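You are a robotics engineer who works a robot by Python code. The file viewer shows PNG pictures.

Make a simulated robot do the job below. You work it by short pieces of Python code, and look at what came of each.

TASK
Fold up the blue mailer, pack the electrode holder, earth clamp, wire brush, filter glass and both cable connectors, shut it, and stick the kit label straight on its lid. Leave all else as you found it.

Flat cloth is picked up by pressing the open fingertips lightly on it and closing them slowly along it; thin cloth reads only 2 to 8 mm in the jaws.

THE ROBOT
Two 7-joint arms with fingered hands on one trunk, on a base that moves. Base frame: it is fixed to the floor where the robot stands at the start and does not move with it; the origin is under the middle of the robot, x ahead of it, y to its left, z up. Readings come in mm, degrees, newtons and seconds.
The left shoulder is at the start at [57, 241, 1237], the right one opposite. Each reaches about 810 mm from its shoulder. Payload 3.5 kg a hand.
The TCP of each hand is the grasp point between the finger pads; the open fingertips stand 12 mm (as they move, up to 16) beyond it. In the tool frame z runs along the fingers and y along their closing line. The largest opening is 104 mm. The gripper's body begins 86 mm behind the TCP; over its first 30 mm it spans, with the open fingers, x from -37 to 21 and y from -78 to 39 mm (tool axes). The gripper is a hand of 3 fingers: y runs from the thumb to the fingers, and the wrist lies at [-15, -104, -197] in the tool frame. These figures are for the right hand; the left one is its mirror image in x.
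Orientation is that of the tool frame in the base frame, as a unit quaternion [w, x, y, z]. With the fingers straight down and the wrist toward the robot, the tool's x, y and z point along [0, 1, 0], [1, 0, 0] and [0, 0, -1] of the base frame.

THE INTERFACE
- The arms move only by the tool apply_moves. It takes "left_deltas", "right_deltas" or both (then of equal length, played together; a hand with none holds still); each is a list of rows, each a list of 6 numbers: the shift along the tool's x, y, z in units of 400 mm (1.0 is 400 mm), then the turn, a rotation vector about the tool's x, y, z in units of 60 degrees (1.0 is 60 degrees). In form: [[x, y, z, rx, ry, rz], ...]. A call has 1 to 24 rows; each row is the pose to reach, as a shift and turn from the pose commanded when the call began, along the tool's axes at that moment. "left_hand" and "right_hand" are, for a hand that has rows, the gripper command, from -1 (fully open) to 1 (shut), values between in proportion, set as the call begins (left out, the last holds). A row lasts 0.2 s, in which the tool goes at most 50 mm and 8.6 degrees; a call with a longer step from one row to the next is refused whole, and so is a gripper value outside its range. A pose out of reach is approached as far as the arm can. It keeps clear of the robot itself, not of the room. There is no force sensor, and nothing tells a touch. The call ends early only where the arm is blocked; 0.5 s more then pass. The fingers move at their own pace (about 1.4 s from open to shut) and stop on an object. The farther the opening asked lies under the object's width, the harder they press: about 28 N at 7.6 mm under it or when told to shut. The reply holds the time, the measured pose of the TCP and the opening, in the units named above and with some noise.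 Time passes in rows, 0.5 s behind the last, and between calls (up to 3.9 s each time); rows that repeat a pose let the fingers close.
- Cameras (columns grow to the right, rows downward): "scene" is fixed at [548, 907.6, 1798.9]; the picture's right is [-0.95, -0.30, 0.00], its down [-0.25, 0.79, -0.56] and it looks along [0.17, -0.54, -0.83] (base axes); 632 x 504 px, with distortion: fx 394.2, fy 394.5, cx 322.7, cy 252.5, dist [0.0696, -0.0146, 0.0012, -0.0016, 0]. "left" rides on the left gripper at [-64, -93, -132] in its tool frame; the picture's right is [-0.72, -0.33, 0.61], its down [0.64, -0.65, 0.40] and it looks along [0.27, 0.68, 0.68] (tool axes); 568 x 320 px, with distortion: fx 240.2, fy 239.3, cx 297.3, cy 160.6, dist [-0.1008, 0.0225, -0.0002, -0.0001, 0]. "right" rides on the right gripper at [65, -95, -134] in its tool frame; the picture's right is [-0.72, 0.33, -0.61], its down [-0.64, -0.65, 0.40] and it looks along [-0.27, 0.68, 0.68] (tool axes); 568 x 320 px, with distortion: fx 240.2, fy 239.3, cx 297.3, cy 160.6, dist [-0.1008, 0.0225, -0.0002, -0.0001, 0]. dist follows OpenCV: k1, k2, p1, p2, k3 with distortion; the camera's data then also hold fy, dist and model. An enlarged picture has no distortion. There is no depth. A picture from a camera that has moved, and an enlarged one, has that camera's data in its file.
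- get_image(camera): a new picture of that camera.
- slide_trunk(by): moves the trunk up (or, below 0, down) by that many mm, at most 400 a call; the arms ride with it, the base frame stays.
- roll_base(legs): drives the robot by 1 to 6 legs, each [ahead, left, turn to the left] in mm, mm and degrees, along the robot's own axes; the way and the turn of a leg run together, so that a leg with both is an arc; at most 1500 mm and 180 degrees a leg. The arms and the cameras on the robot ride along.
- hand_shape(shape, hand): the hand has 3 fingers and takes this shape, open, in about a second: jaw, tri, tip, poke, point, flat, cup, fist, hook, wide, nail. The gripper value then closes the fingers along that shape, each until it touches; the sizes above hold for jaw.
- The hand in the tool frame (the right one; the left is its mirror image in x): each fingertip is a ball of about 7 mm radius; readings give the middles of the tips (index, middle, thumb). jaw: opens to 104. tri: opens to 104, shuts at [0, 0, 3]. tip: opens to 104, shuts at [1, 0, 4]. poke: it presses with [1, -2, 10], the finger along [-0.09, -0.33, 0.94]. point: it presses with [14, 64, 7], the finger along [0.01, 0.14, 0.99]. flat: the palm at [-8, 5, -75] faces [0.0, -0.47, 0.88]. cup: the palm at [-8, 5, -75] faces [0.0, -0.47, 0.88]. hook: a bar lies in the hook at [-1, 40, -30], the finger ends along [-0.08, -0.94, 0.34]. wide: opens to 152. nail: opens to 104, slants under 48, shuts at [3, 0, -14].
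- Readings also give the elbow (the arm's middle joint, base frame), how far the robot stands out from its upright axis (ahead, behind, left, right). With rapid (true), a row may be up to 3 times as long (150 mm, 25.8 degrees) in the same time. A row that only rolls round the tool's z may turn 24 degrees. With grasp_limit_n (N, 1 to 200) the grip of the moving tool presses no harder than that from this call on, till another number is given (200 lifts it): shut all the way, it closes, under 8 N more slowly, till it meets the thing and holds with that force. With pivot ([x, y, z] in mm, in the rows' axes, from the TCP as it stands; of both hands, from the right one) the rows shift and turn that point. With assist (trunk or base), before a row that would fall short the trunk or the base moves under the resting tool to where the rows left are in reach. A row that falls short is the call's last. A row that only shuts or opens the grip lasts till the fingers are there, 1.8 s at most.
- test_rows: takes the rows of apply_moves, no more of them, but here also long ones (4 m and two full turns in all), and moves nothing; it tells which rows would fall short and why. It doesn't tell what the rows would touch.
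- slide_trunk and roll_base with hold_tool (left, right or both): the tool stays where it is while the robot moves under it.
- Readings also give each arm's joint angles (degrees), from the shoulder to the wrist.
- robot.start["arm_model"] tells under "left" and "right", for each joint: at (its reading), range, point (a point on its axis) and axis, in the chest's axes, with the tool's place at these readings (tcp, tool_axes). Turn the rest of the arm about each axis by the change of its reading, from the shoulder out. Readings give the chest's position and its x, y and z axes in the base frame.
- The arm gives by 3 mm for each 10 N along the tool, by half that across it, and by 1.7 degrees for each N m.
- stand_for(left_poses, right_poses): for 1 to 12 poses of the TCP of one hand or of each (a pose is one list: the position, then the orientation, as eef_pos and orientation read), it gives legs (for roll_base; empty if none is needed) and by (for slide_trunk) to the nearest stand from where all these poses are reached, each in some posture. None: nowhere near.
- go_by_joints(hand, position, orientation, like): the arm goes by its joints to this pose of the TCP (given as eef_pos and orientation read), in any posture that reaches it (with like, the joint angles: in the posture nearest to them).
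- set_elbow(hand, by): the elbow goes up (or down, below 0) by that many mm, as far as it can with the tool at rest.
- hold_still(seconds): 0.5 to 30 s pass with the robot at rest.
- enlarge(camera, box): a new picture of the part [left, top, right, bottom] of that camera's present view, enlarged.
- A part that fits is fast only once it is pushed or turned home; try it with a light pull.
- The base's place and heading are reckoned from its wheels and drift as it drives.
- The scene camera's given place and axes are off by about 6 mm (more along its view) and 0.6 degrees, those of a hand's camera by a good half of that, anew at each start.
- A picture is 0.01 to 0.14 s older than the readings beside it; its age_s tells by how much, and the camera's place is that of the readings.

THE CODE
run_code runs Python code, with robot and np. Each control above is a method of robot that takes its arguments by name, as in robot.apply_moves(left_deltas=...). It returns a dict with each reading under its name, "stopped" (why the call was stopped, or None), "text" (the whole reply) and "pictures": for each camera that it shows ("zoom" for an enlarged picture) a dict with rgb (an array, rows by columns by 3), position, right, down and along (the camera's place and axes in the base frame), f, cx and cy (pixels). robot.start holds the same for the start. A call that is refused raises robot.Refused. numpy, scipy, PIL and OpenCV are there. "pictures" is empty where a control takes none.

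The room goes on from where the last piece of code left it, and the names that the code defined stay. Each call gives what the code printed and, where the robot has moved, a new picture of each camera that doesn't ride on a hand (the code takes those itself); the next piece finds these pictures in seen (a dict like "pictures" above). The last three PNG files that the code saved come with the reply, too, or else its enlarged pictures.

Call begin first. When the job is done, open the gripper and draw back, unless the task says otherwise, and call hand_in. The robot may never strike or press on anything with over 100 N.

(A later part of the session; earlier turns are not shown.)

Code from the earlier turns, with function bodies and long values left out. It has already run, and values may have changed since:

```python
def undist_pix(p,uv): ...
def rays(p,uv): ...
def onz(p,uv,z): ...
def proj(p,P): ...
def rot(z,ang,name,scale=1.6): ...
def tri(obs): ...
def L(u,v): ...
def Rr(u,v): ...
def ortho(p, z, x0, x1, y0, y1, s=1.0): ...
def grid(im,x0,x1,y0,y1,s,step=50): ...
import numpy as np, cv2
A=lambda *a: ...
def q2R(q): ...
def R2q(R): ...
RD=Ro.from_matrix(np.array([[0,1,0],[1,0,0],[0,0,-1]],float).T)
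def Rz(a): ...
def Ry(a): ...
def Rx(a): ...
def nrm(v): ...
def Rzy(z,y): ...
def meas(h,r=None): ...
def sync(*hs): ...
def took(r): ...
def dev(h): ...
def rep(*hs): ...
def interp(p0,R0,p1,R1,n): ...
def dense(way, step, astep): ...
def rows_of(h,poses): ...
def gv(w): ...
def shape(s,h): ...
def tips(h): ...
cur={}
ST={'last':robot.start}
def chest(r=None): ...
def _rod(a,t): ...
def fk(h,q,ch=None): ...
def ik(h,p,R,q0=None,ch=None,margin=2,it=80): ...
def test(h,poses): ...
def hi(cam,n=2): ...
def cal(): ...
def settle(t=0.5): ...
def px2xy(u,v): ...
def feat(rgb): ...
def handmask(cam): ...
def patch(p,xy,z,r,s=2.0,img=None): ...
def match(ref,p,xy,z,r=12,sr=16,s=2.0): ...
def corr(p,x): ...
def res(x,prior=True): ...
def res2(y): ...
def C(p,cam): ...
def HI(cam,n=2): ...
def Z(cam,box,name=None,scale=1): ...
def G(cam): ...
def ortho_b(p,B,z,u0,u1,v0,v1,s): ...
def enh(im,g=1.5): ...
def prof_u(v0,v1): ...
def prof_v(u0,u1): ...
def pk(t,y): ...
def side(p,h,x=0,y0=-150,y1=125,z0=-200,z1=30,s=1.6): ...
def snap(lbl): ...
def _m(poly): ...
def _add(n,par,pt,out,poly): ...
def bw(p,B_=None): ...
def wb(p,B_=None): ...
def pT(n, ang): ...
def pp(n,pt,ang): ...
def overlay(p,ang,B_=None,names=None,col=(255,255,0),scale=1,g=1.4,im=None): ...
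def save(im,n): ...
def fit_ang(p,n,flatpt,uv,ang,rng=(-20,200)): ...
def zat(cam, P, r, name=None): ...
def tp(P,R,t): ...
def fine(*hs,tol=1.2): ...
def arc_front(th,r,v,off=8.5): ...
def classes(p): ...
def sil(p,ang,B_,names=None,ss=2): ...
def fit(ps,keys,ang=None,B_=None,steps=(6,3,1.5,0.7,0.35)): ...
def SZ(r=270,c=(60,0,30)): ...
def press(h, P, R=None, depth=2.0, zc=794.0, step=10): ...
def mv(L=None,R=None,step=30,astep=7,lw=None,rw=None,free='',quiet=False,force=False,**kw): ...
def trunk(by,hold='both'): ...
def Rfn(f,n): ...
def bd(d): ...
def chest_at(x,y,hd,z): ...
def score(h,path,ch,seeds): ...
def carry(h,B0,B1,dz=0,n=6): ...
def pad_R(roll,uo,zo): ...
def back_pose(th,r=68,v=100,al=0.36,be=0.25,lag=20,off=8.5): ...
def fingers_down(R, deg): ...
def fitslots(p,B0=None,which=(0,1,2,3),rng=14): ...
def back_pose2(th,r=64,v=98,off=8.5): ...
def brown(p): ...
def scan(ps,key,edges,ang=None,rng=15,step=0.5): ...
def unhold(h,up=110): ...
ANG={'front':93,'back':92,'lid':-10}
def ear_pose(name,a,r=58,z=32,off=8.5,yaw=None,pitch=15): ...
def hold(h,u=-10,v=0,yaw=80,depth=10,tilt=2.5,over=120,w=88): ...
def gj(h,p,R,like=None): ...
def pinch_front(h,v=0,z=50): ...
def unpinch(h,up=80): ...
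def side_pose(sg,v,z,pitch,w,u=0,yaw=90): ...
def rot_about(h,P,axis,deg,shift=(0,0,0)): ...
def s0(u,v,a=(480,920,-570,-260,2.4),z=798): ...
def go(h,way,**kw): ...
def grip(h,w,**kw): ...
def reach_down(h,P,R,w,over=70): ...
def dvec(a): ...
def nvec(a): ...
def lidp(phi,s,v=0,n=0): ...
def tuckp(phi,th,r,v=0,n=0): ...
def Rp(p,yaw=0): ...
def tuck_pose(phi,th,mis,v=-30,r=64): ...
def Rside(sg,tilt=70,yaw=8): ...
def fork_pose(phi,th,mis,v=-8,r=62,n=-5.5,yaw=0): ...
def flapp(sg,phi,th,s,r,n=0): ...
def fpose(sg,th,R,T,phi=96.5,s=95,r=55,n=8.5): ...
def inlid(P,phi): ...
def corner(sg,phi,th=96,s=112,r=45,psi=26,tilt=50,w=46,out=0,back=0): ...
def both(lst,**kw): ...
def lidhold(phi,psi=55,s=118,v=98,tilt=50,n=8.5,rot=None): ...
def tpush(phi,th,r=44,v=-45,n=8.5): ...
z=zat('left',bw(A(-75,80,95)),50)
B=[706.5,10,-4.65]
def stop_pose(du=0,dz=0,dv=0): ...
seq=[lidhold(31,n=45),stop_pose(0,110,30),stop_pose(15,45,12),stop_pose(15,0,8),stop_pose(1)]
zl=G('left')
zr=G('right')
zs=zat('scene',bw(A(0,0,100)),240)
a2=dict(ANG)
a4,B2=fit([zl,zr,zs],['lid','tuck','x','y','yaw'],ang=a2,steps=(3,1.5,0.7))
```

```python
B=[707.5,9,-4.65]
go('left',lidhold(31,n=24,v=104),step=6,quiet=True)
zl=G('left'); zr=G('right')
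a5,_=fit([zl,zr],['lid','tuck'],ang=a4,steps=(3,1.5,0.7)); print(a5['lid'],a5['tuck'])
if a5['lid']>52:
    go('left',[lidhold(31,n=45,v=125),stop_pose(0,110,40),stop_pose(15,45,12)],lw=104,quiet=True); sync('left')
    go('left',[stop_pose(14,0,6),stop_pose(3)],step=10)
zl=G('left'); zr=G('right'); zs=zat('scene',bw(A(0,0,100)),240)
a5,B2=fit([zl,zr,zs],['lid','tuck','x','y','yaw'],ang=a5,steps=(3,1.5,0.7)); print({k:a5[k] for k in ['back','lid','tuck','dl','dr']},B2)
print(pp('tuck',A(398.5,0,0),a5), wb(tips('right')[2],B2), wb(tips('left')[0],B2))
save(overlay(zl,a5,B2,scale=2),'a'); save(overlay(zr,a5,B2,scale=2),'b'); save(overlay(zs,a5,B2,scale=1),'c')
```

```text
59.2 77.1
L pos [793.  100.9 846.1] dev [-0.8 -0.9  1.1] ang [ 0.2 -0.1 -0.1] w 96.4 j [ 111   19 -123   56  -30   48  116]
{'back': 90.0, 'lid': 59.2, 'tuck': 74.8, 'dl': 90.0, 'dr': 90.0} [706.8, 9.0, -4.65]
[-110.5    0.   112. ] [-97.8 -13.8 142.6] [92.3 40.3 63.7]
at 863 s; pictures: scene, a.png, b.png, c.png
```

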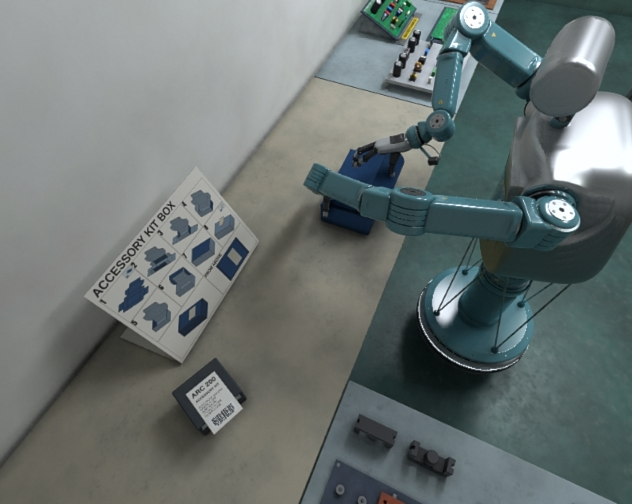

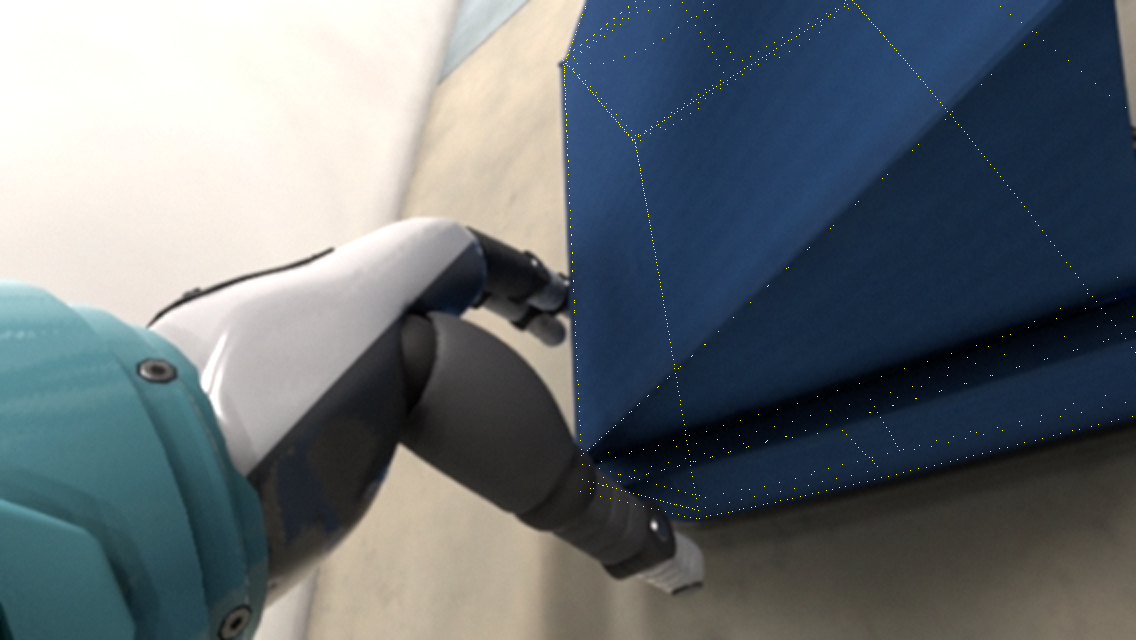

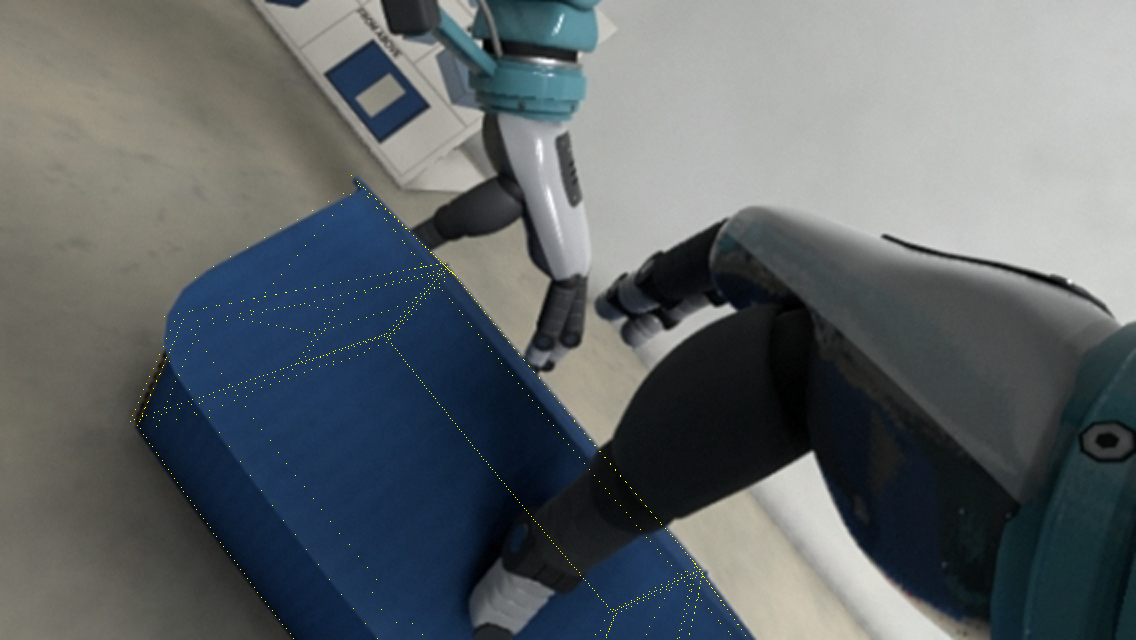

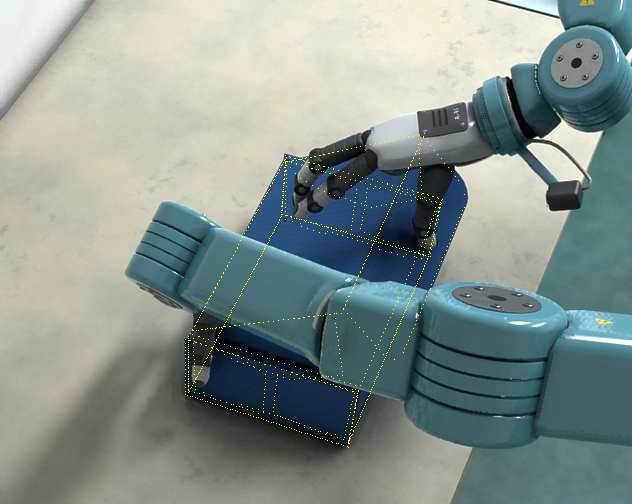

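```python
def thumb_to(Pb,it=2,step=5,tol=1.2):
    for i in range(it):
        sync('right')
        e=bw(Pb)-tips('right')[2]; e-=bd([0,1,0])*(e@bd([0,1,0]))
        if np.linalg.norm(e)<tol: break
        p,R=cur['right']
        go('right',(p+e+(0 if i==0 else 0)*e,R),step=step,quiet=True)
    print('thumb',wb(tips('right')[2]),'target',np.round(Pb,1),'dev',dev('right')[0], 'tool',ST['last']['right_fingertips'][2])
go('left',stop_pose(0.5),step=3,quiet=True)
thumb_to(tuckp(32.5,88,47,0,9),it=1)
thumb_to(tuckp(33,104,47,0,9),it=2)
zl=G('left'); zr=G('right'); zs=zat('scene',bw(A(0,0,100)),240)
a5['tuck']=102; a5['lid']=57
a5,B2=fit([zl,zr,zs],['lid','tuck','x','y','yaw'],ang=a5,steps=(3,1.5,0.7)); print({k:a5[k] for k in ['back','lid','tuck','dl','dr']},B2)
print(pp('tuck',A(398.5,0,0),a5), wb(tips('right')[2],B2), wb(tips('left')[0],B2))
save(overlay(zl,a5,B2,scale=2),'a'); save(overlay(zr,a5,B2,scale=2,g=2),'b'); save(overlay(zs,a5,B2,scale=2),'c')
```

```text
thumb [-90.8 -13.  135.1] target [-87.2   0.  135.1] dev [-1.4 -1.  -0.9] tool [1.1, -66.7, -3.0]
thumb [-68.6 -12.3 126.8] target [-76.2   0.  128.4] dev [ 0.  -2.  -0.4] tool [-0.8, -61.6, 1.4]
{'back': 90.0, 'lid': 57.0, 'tuck': 117.0, 'dl': 90.0, 'dr': 90.0} [707.5, 7.5, -3.99]
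[-60.6   0.   94.4] [-68.8 -10.  126.8] [88.5 51.6 60.5]
at 872 s; pictures: scene, a.png, b.png, c.png
```

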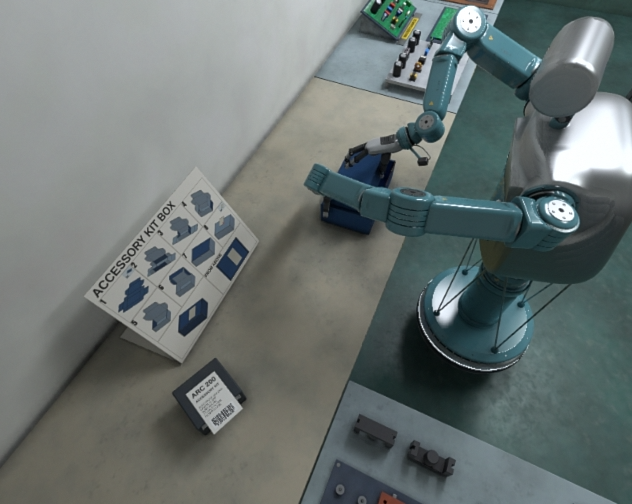

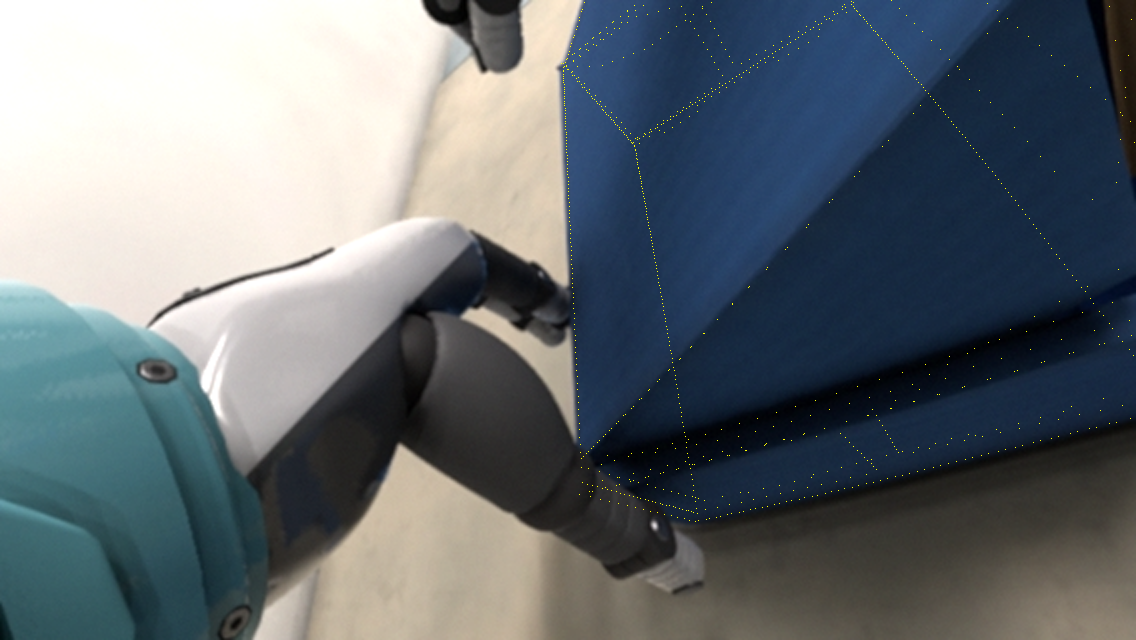

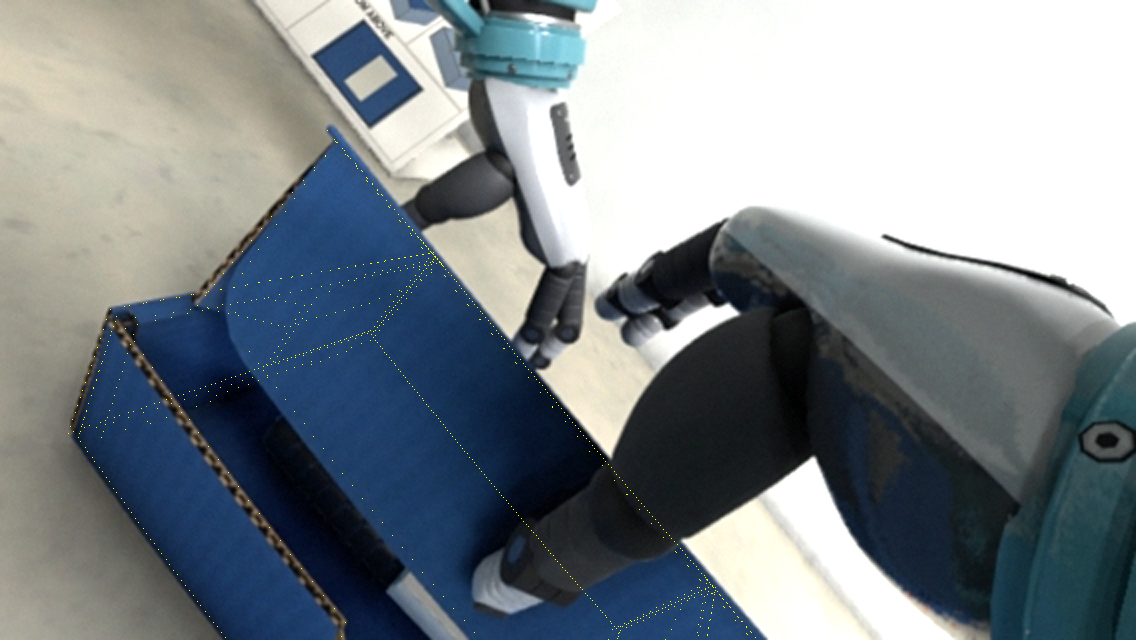

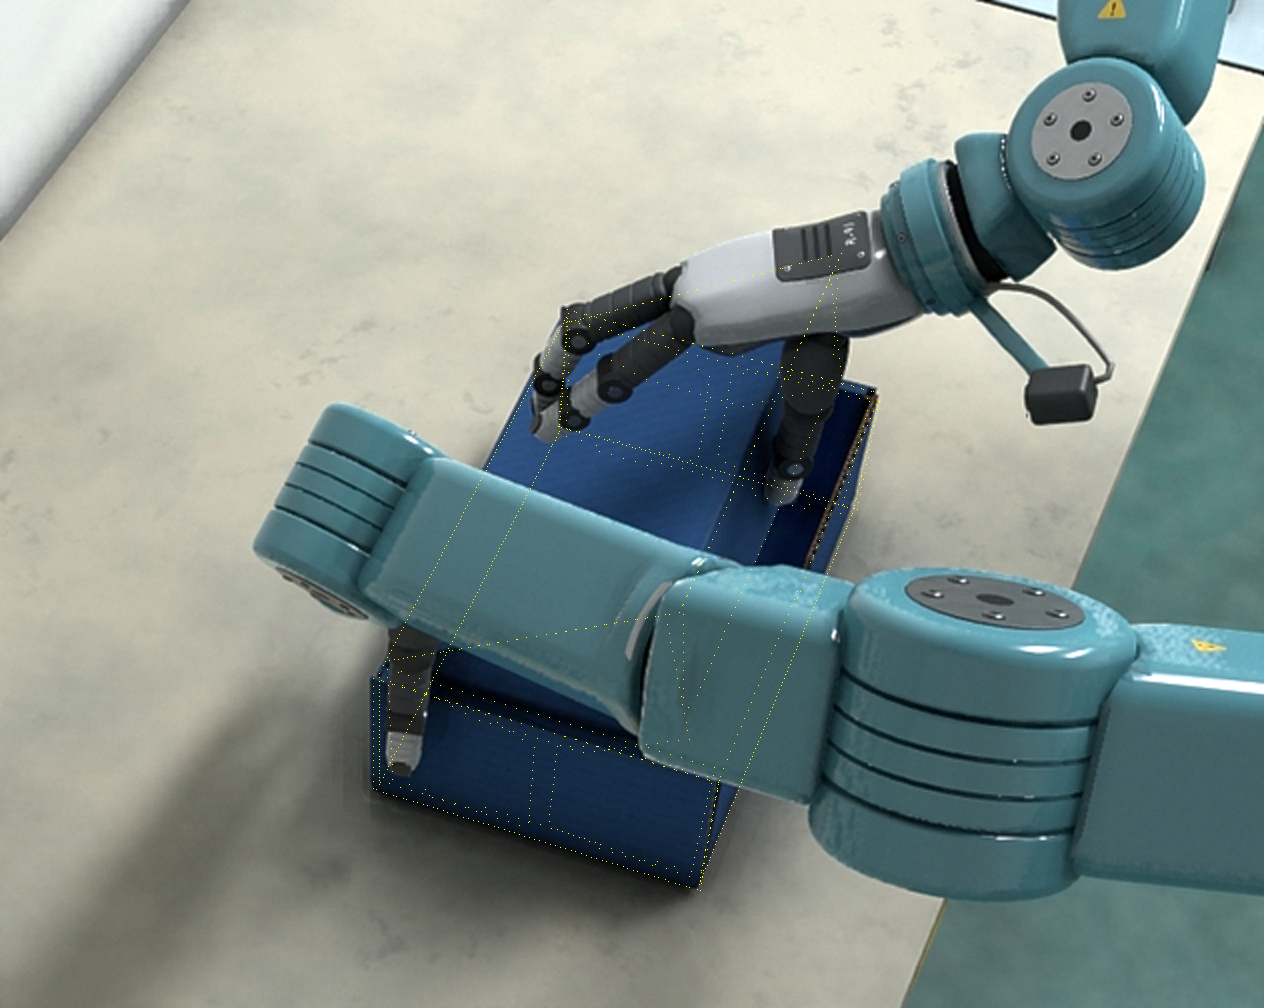

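```python
B=[707.3,8,-4.2]
print(tuckp(33,117,47,0,9),tuckp(27,111,47,0,9),tuckp(20,104,47,0,9))
thumb_to(tuckp(27,111,47,0,9),it=1,step=5)
thumb_to(tuckp(21,105,47,0,9),it=1,step=5)
zl=G('left'); zr=G('right'); zs=zat('scene',bw(A(0,0,100)),240)
a5['tuck']=104; a5['lid']=69
a5,B2=fit([zl,zr,zs],['lid','tuck'],ang=a5,steps=(3,1.5,0.7)); print({k:a5[k] for k in ['back','lid','tuck','dl','dr']},B2)
print(pp('tuck',A(398.5,0,0),a5), [wb(t,B2) for t in tips('right')], wb(tips('left')[0],B2))
save(overlay(zl,a5,B2,scale=2),'a'); save(overlay(zr,a5,B2,scale=2,g=2),'b'); save(overlay(zs,a5,B2,scale=1),'c')
```

```text
[-66.3   0.  124.1] [-74.6   0.  109.6] [-82.4   0.   91.8]
thumb [-69.5  -6.8 112.8] target [-74.6   0.  109.6] dev [1.2 2.1 2.3] tool [-0.6, -57.1, 1.8]
thumb [-79.7  -5.3  94.5] target [-81.4   0.   94.4] dev [-0.1 -0.5  0.1] tool [0.6, -54.9, 2.1]
{'back': 90.0, 'lid': 50.3, 'tuck': 108.5, 'dl': 90.0, 'dr': 90.0} [707.3, 8.0, -4.2]
[-69.    0.  114.2] [array([ 20.6,  35.7, 135.1]), array([ 24.7,  19.8, 133.7]), array([-79.7,  -5.3,  94.5])] [86.9 54.3 59.7]
at 879 s; pictures: scene, a.png, b.png, c.png
```

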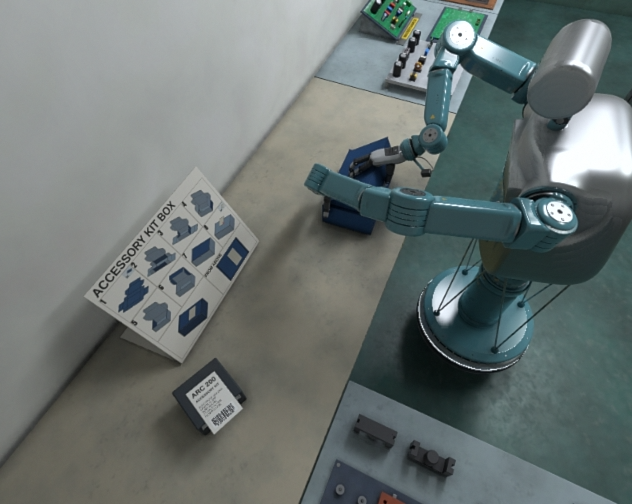

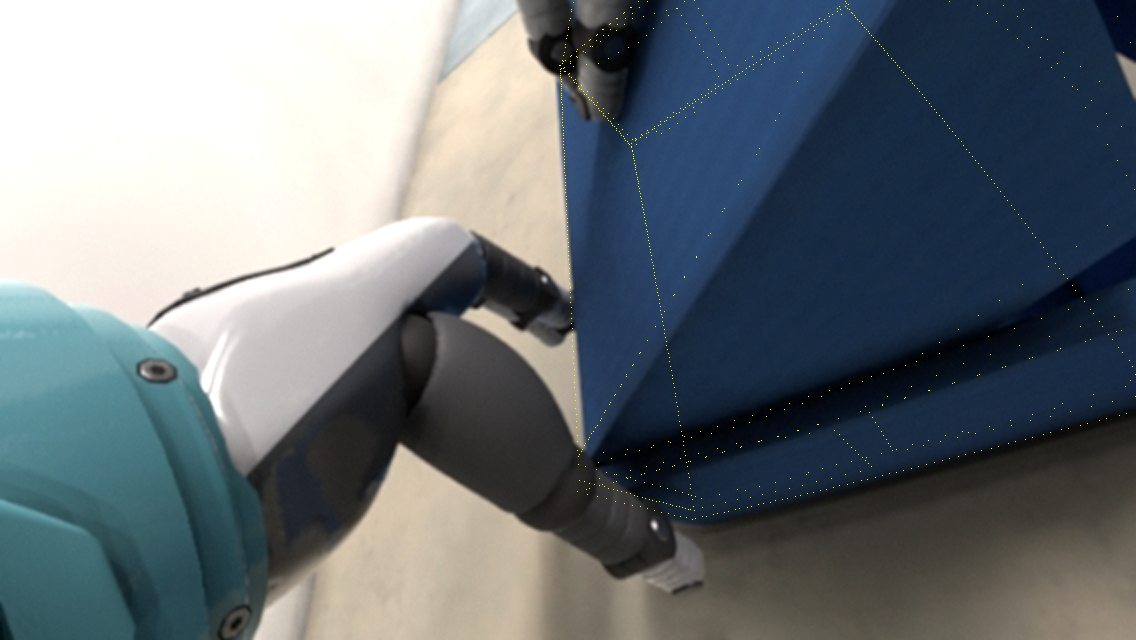

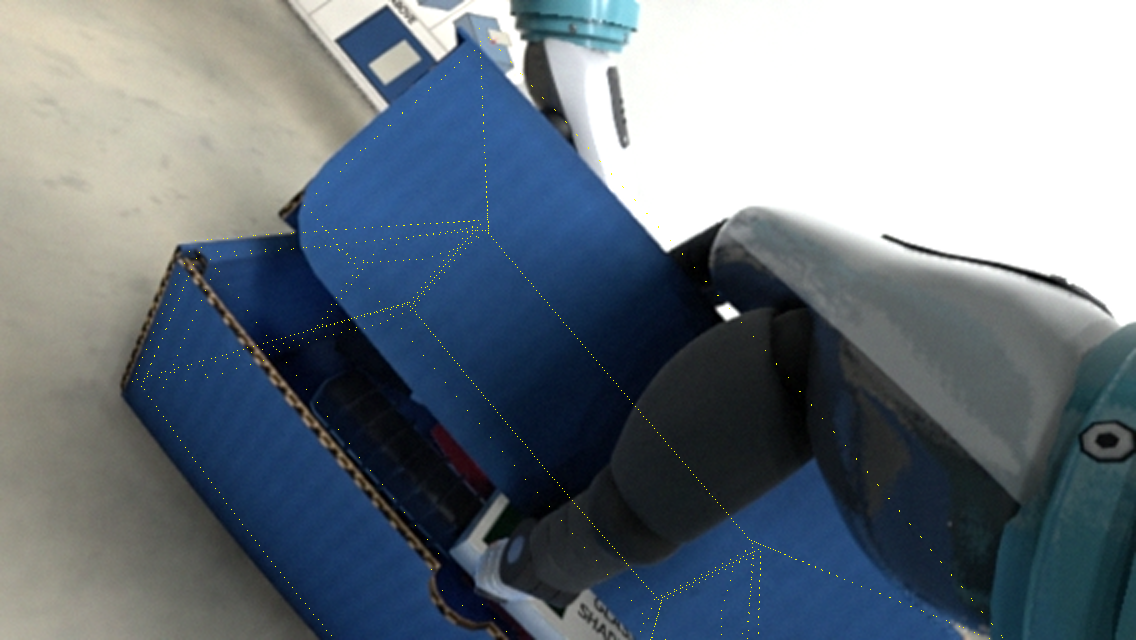

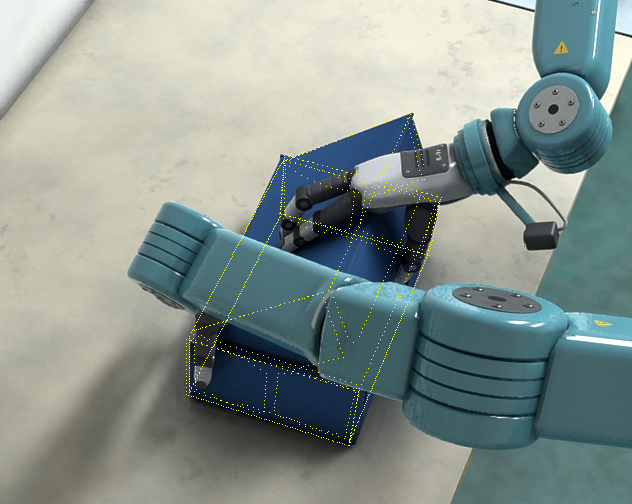

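```python
a2=dict(a5); a2.update(lid=53,tuck=112)
a5,B2=fit([zl,zr,zs],['lid','tuck','x','y','yaw'],ang=a2,B_=[703,8,-4.5],steps=(3,1.5,0.7)); print({k:a5[k] for k in ['back','lid','tuck','dl','dr']},B2)
print(pp('tuck',A(398.5,0,0),a5), [wb(t,B2) for t in tips('right')], wb(tips('left')[0],B2))
save(overlay(zl,a5,B2,scale=2),'a'); save(overlay(zr,a5,B2,scale=2,g=2),'b'); save(overlay(zs,a5,B2,scale=2),'c')
print(ST['last']['right_fingertips'], ST['last']['left_fingertips'])
```

```text
{'back': 90.0, 'lid': 45.5, 'tuck': 111.2, 'dl': 90.0, 'dr': 90.0} [704.5, 9.5, -2.46]
[-62.6   0.  125.2] [array([ 24.5,  33.7, 135.1]), array([ 28.2,  17.7, 133.7]), array([-77. ,  -4.3,  94.5])] [91.4 50.2 59.7]
[[5.6, 60.7, 2.3], [-10.8, 58.9, 3.0], [0.6, -54.9, 2.1]] [[-6.7, 47.2, 5.3], [10.8, 58.5, 3.8], [-1.0, -59.8, 1.1]]
at 879 s; pictures: a.png, b.png, c.png
```

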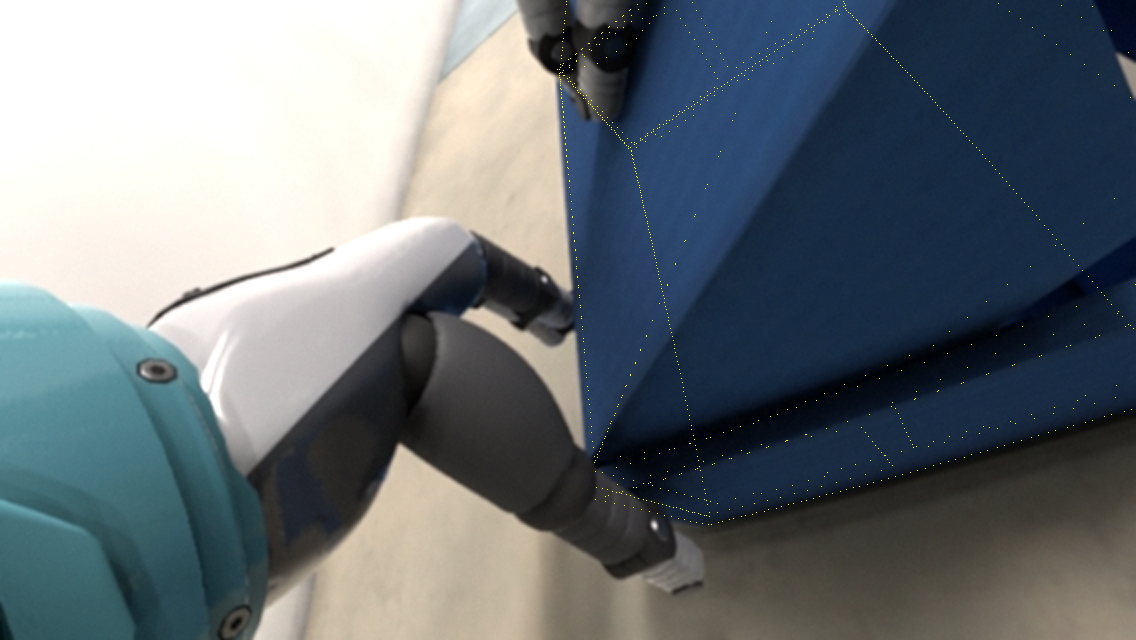

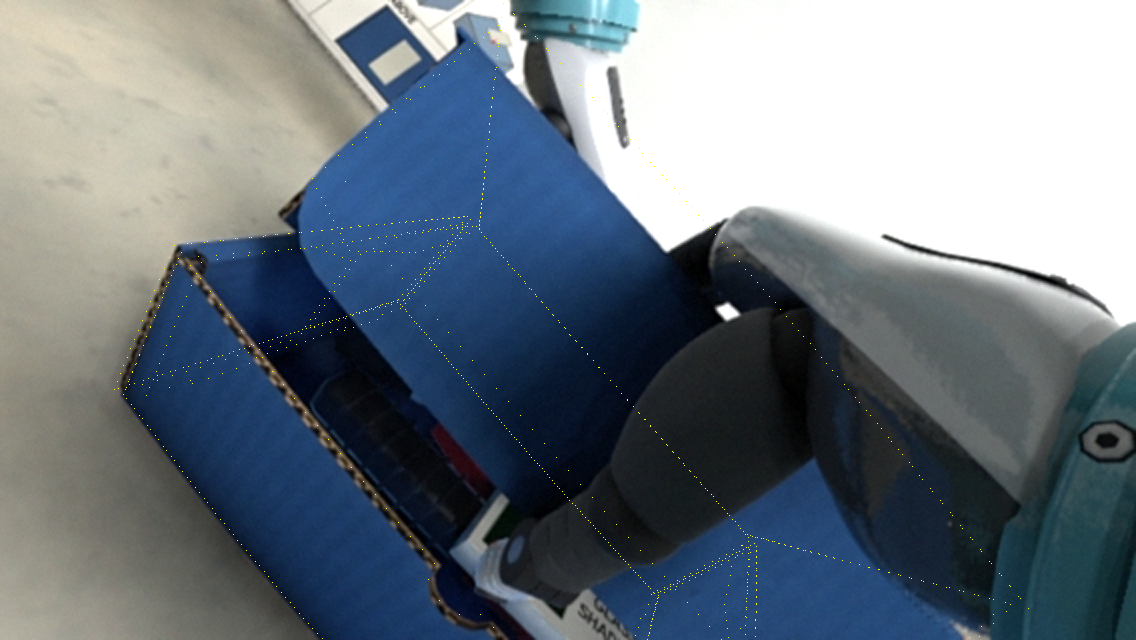

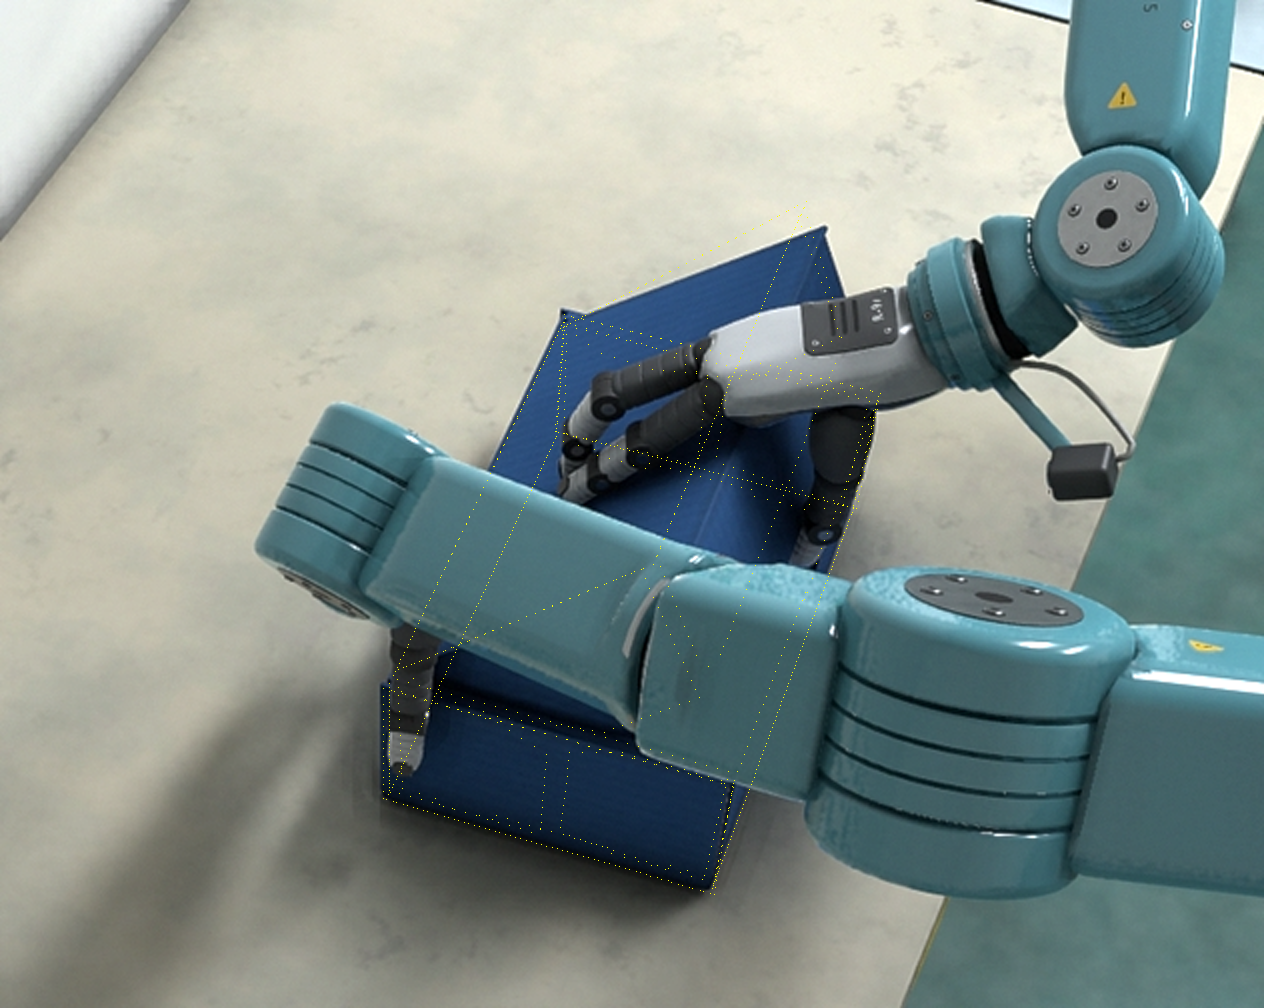

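```python
B=[704.8,9,-3.0]
go('left',[stop_pose(15,0,8),stop_pose(15,45,14),stop_pose(5,115,45)],step=20,quiet=True)
go('left',[lidhold(38,n=45,v=135),lidhold(37,n=22,v=104)],lw=46,quiet=True); sync('left')
zl=G('left'); zr=G('right'); zs=zat('scene',bw(A(0,0,100)),240)
a2=dict(a5); a2.update(lid=54,tuck=110)
a5,B2=fit([zl,zs],['lid','tuck','x','y','yaw'],ang=a2,steps=(2,1,0.5)); print({k:a5[k] for k in ['back','lid','tuck','dl','dr']},B2)
print(pp('tuck',A(398.5,0,0),a5), [wb(t,B2) for t in tips('right')], wb(tips('left')[0],B2))
save(overlay(zl,a5,B2,scale=2,g=1.8),'a'); save(overlay(zr,a5,B2,scale=2,g=2),'b'); save(overlay(zs,a5,B2,scale=1),'c')
```

```text
{'back': 90.0, 'lid': 54.0, 'tuck': 105.0, 'dl': 90.0, 'dr': 90.0} [705.8, 9.0, -2.4]
[-75.1   0.  106. ] [array([ 21.2,  34.2, 131.4]), array([ 29.6,  19.2, 133.8]), array([-76.8,  -2.7,  94.1])] [  2.  104.9 174.4]
at 887 s; pictures: scene, a.png, b.png, c.png
```

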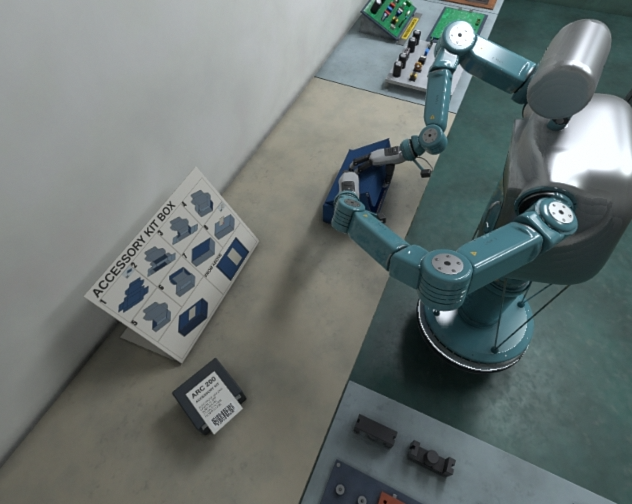

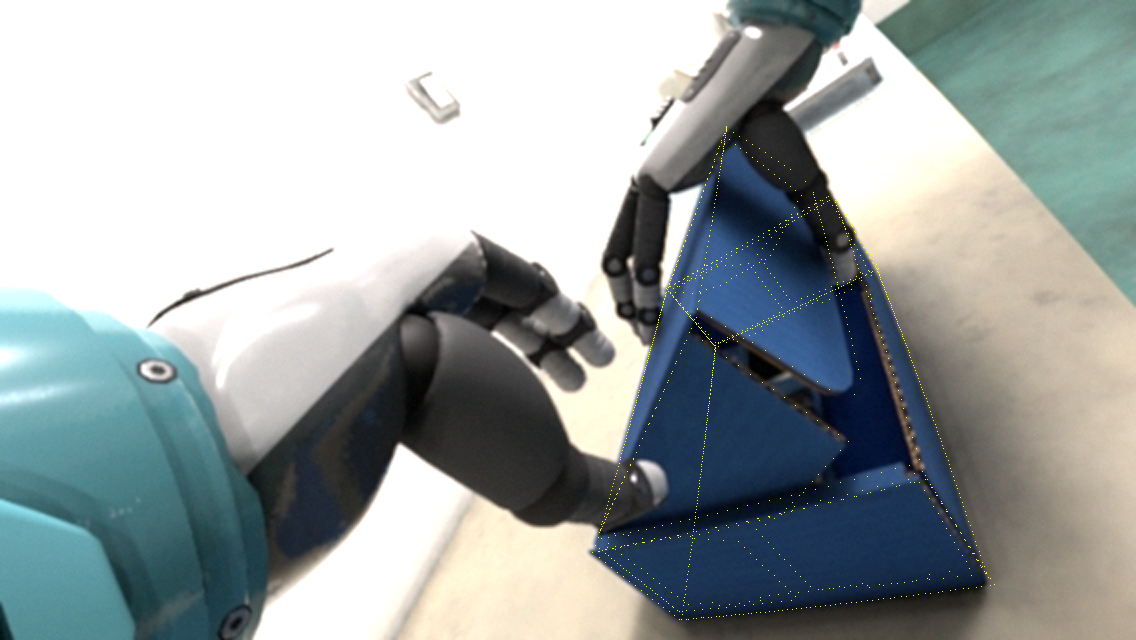

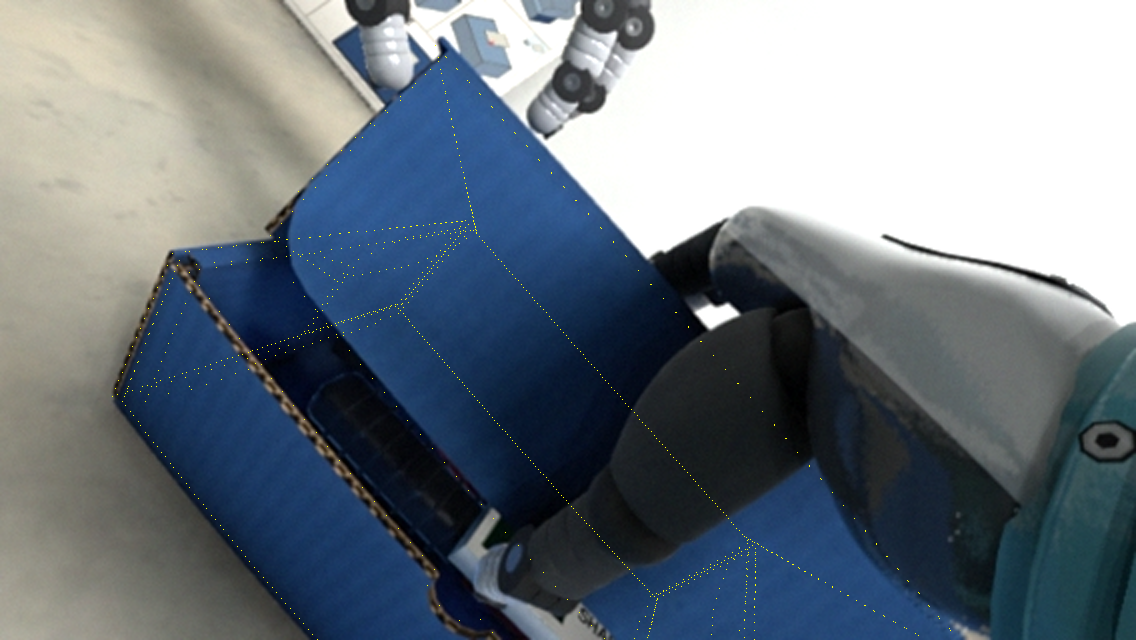

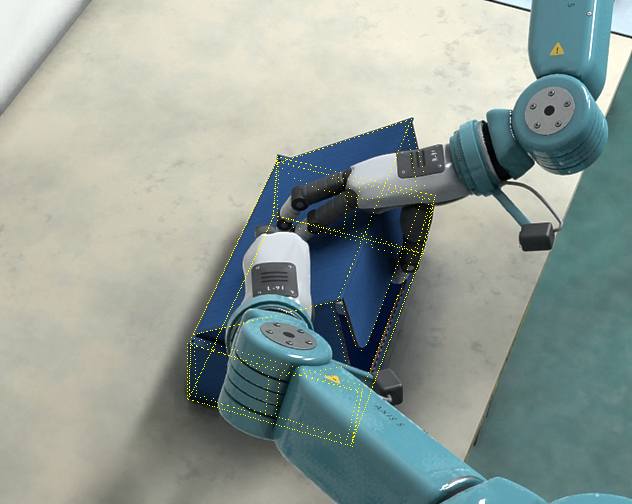

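```python
B=[705.8,9,-2.4]
go('left',[lidhold(36),lidhold(31),lidhold(26),lidhold(22)],step=5)
zl=G('left'); zr=G('right'); zs=zat('scene',bw(A(0,0,100)),240)
a2=dict(a5); a2.update(lid=66,tuck=105)
a5,B2=fit([zl,zs],['lid','x','y','yaw'],ang=a2,steps=(2,1,0.5)); print({k:a5[k] for k in ['back','lid','tuck','dl','dr']},B2)
print(pp('tuck',A(398.5,0,0),a5), [wb(t,B2) for t in tips('right')], wb(tips('left')[0],B2))
save(overlay(zl,a5,B2,scale=2,g=1.8),'a'); save(overlay(zr,a5,B2,scale=2,g=2),'b'); save(overlay(zs,a5,B2,scale=1),'c')
```

```text
L pos [680.8 136.7 902.2] dev [-0.2  0.  -2.4] ang [ 0.2 -0.5  0.2] w 46.4 j [ 112   58 -115  103  -22   27  106]
{'back': 90.0, 'lid': 67.5, 'tuck': 105.0, 'dl': 90.0, 'dr': 90.0} [704.8, 8.0, -2.4]
[-76.1   0.   68.8] [array([ 22.2,  35.7, 131. ]), array([ 28.1,  19.9, 131.4]), array([-77.8,  -3.5,  92.4])] [-22.8  97.6 132.8]
at 893 s; pictures: scene, a.png, b.png, c.png
```

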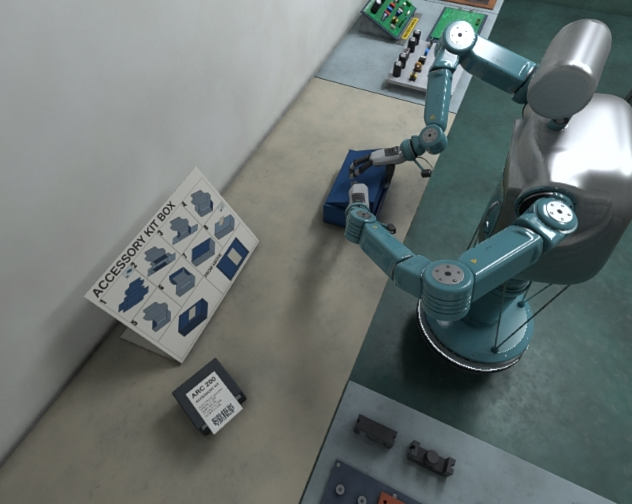

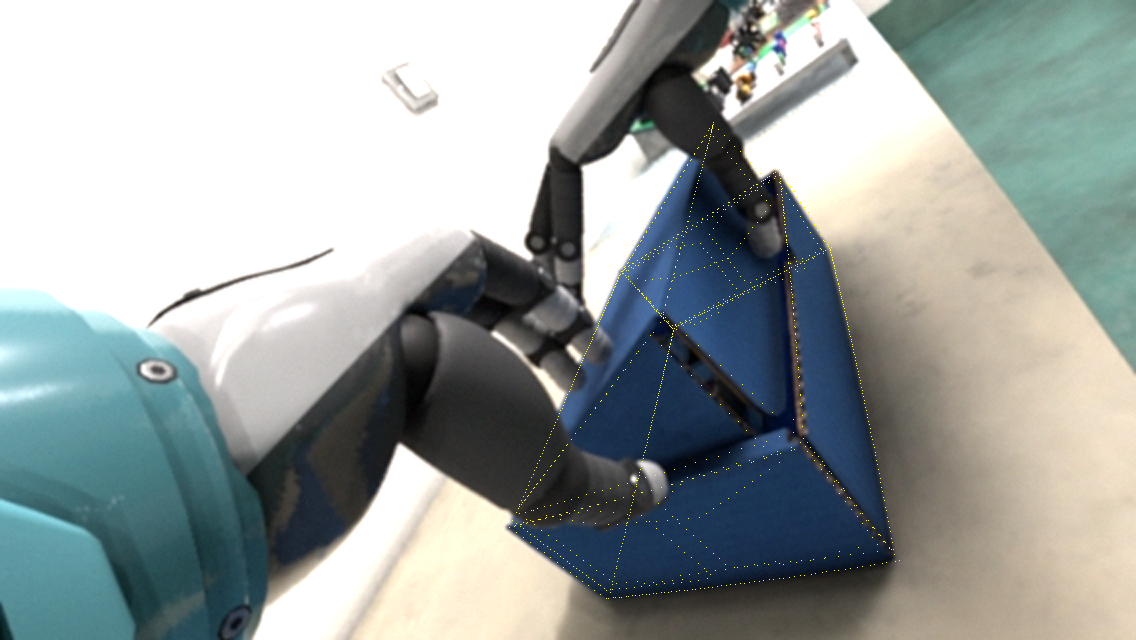

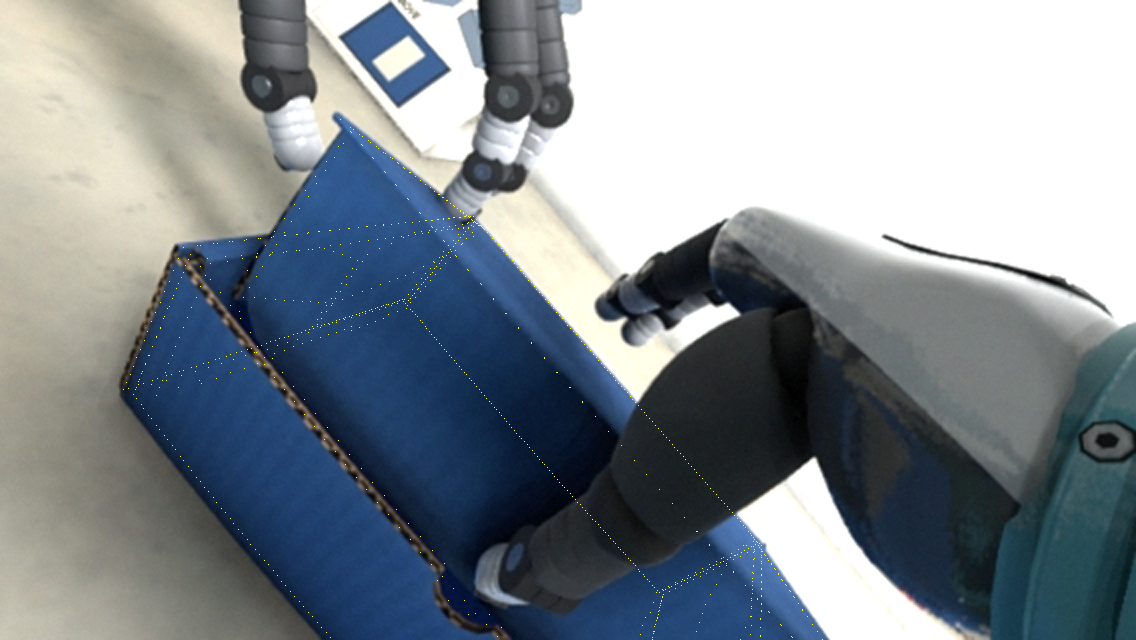

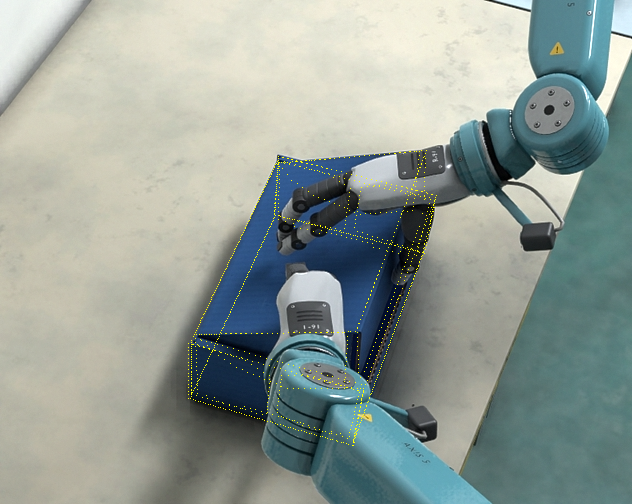

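```python
sync('right'); p,R=cur['right']
go('right',[(p+bd([-8,0,4]),R),(p+bd([-18,0,14]),R),(p+bd([-25,-25,75]),R)],step=8,quiet=True)
go('left',[lidhold(17),lidhold(12),lidhold(8,v=100)],step=5)
zl=G('left'); zr=G('right'); zs=zat('scene',bw(A(0,0,100)),240)
a2=dict(a5); a2.update(lid=81,tuck=96)
a5,B2=fit([zl,zs,zr],['lid','x','y','yaw'],ang=a2,steps=(2,1,0.5)); print({k:a5[k] for k in ['back','lid','tuck','dl','dr']},B2)
print([wb(t,B2) for t in tips('left')])
save(overlay(zl,a5,B2,scale=2,g=1.8),'a'); save(overlay(zr,a5,B2,scale=2,g=2),'b'); save(overlay(zs,a5,B2,scale=1),'c')
```

```text
L pos [670.1 138.  875.8] dev [-1.5 -1.1 -1.6] ang [ 0.2 -0.5 -0. ] w 45.7 j [ 108   58 -115  104  -21   25  101]
{'back': 90.0, 'lid': 82.0, 'tuck': 96.0, 'dl': 90.0, 'dr': 90.0} [703.8, 7.0, -1.8]
[array([-32.3, 101.3, 105.7]), array([-17. , 107.7, 105.5]), array([-47.6, 153.3,  79.4])]
at 901 s; pictures: scene, a.png, b.png, c.png
```

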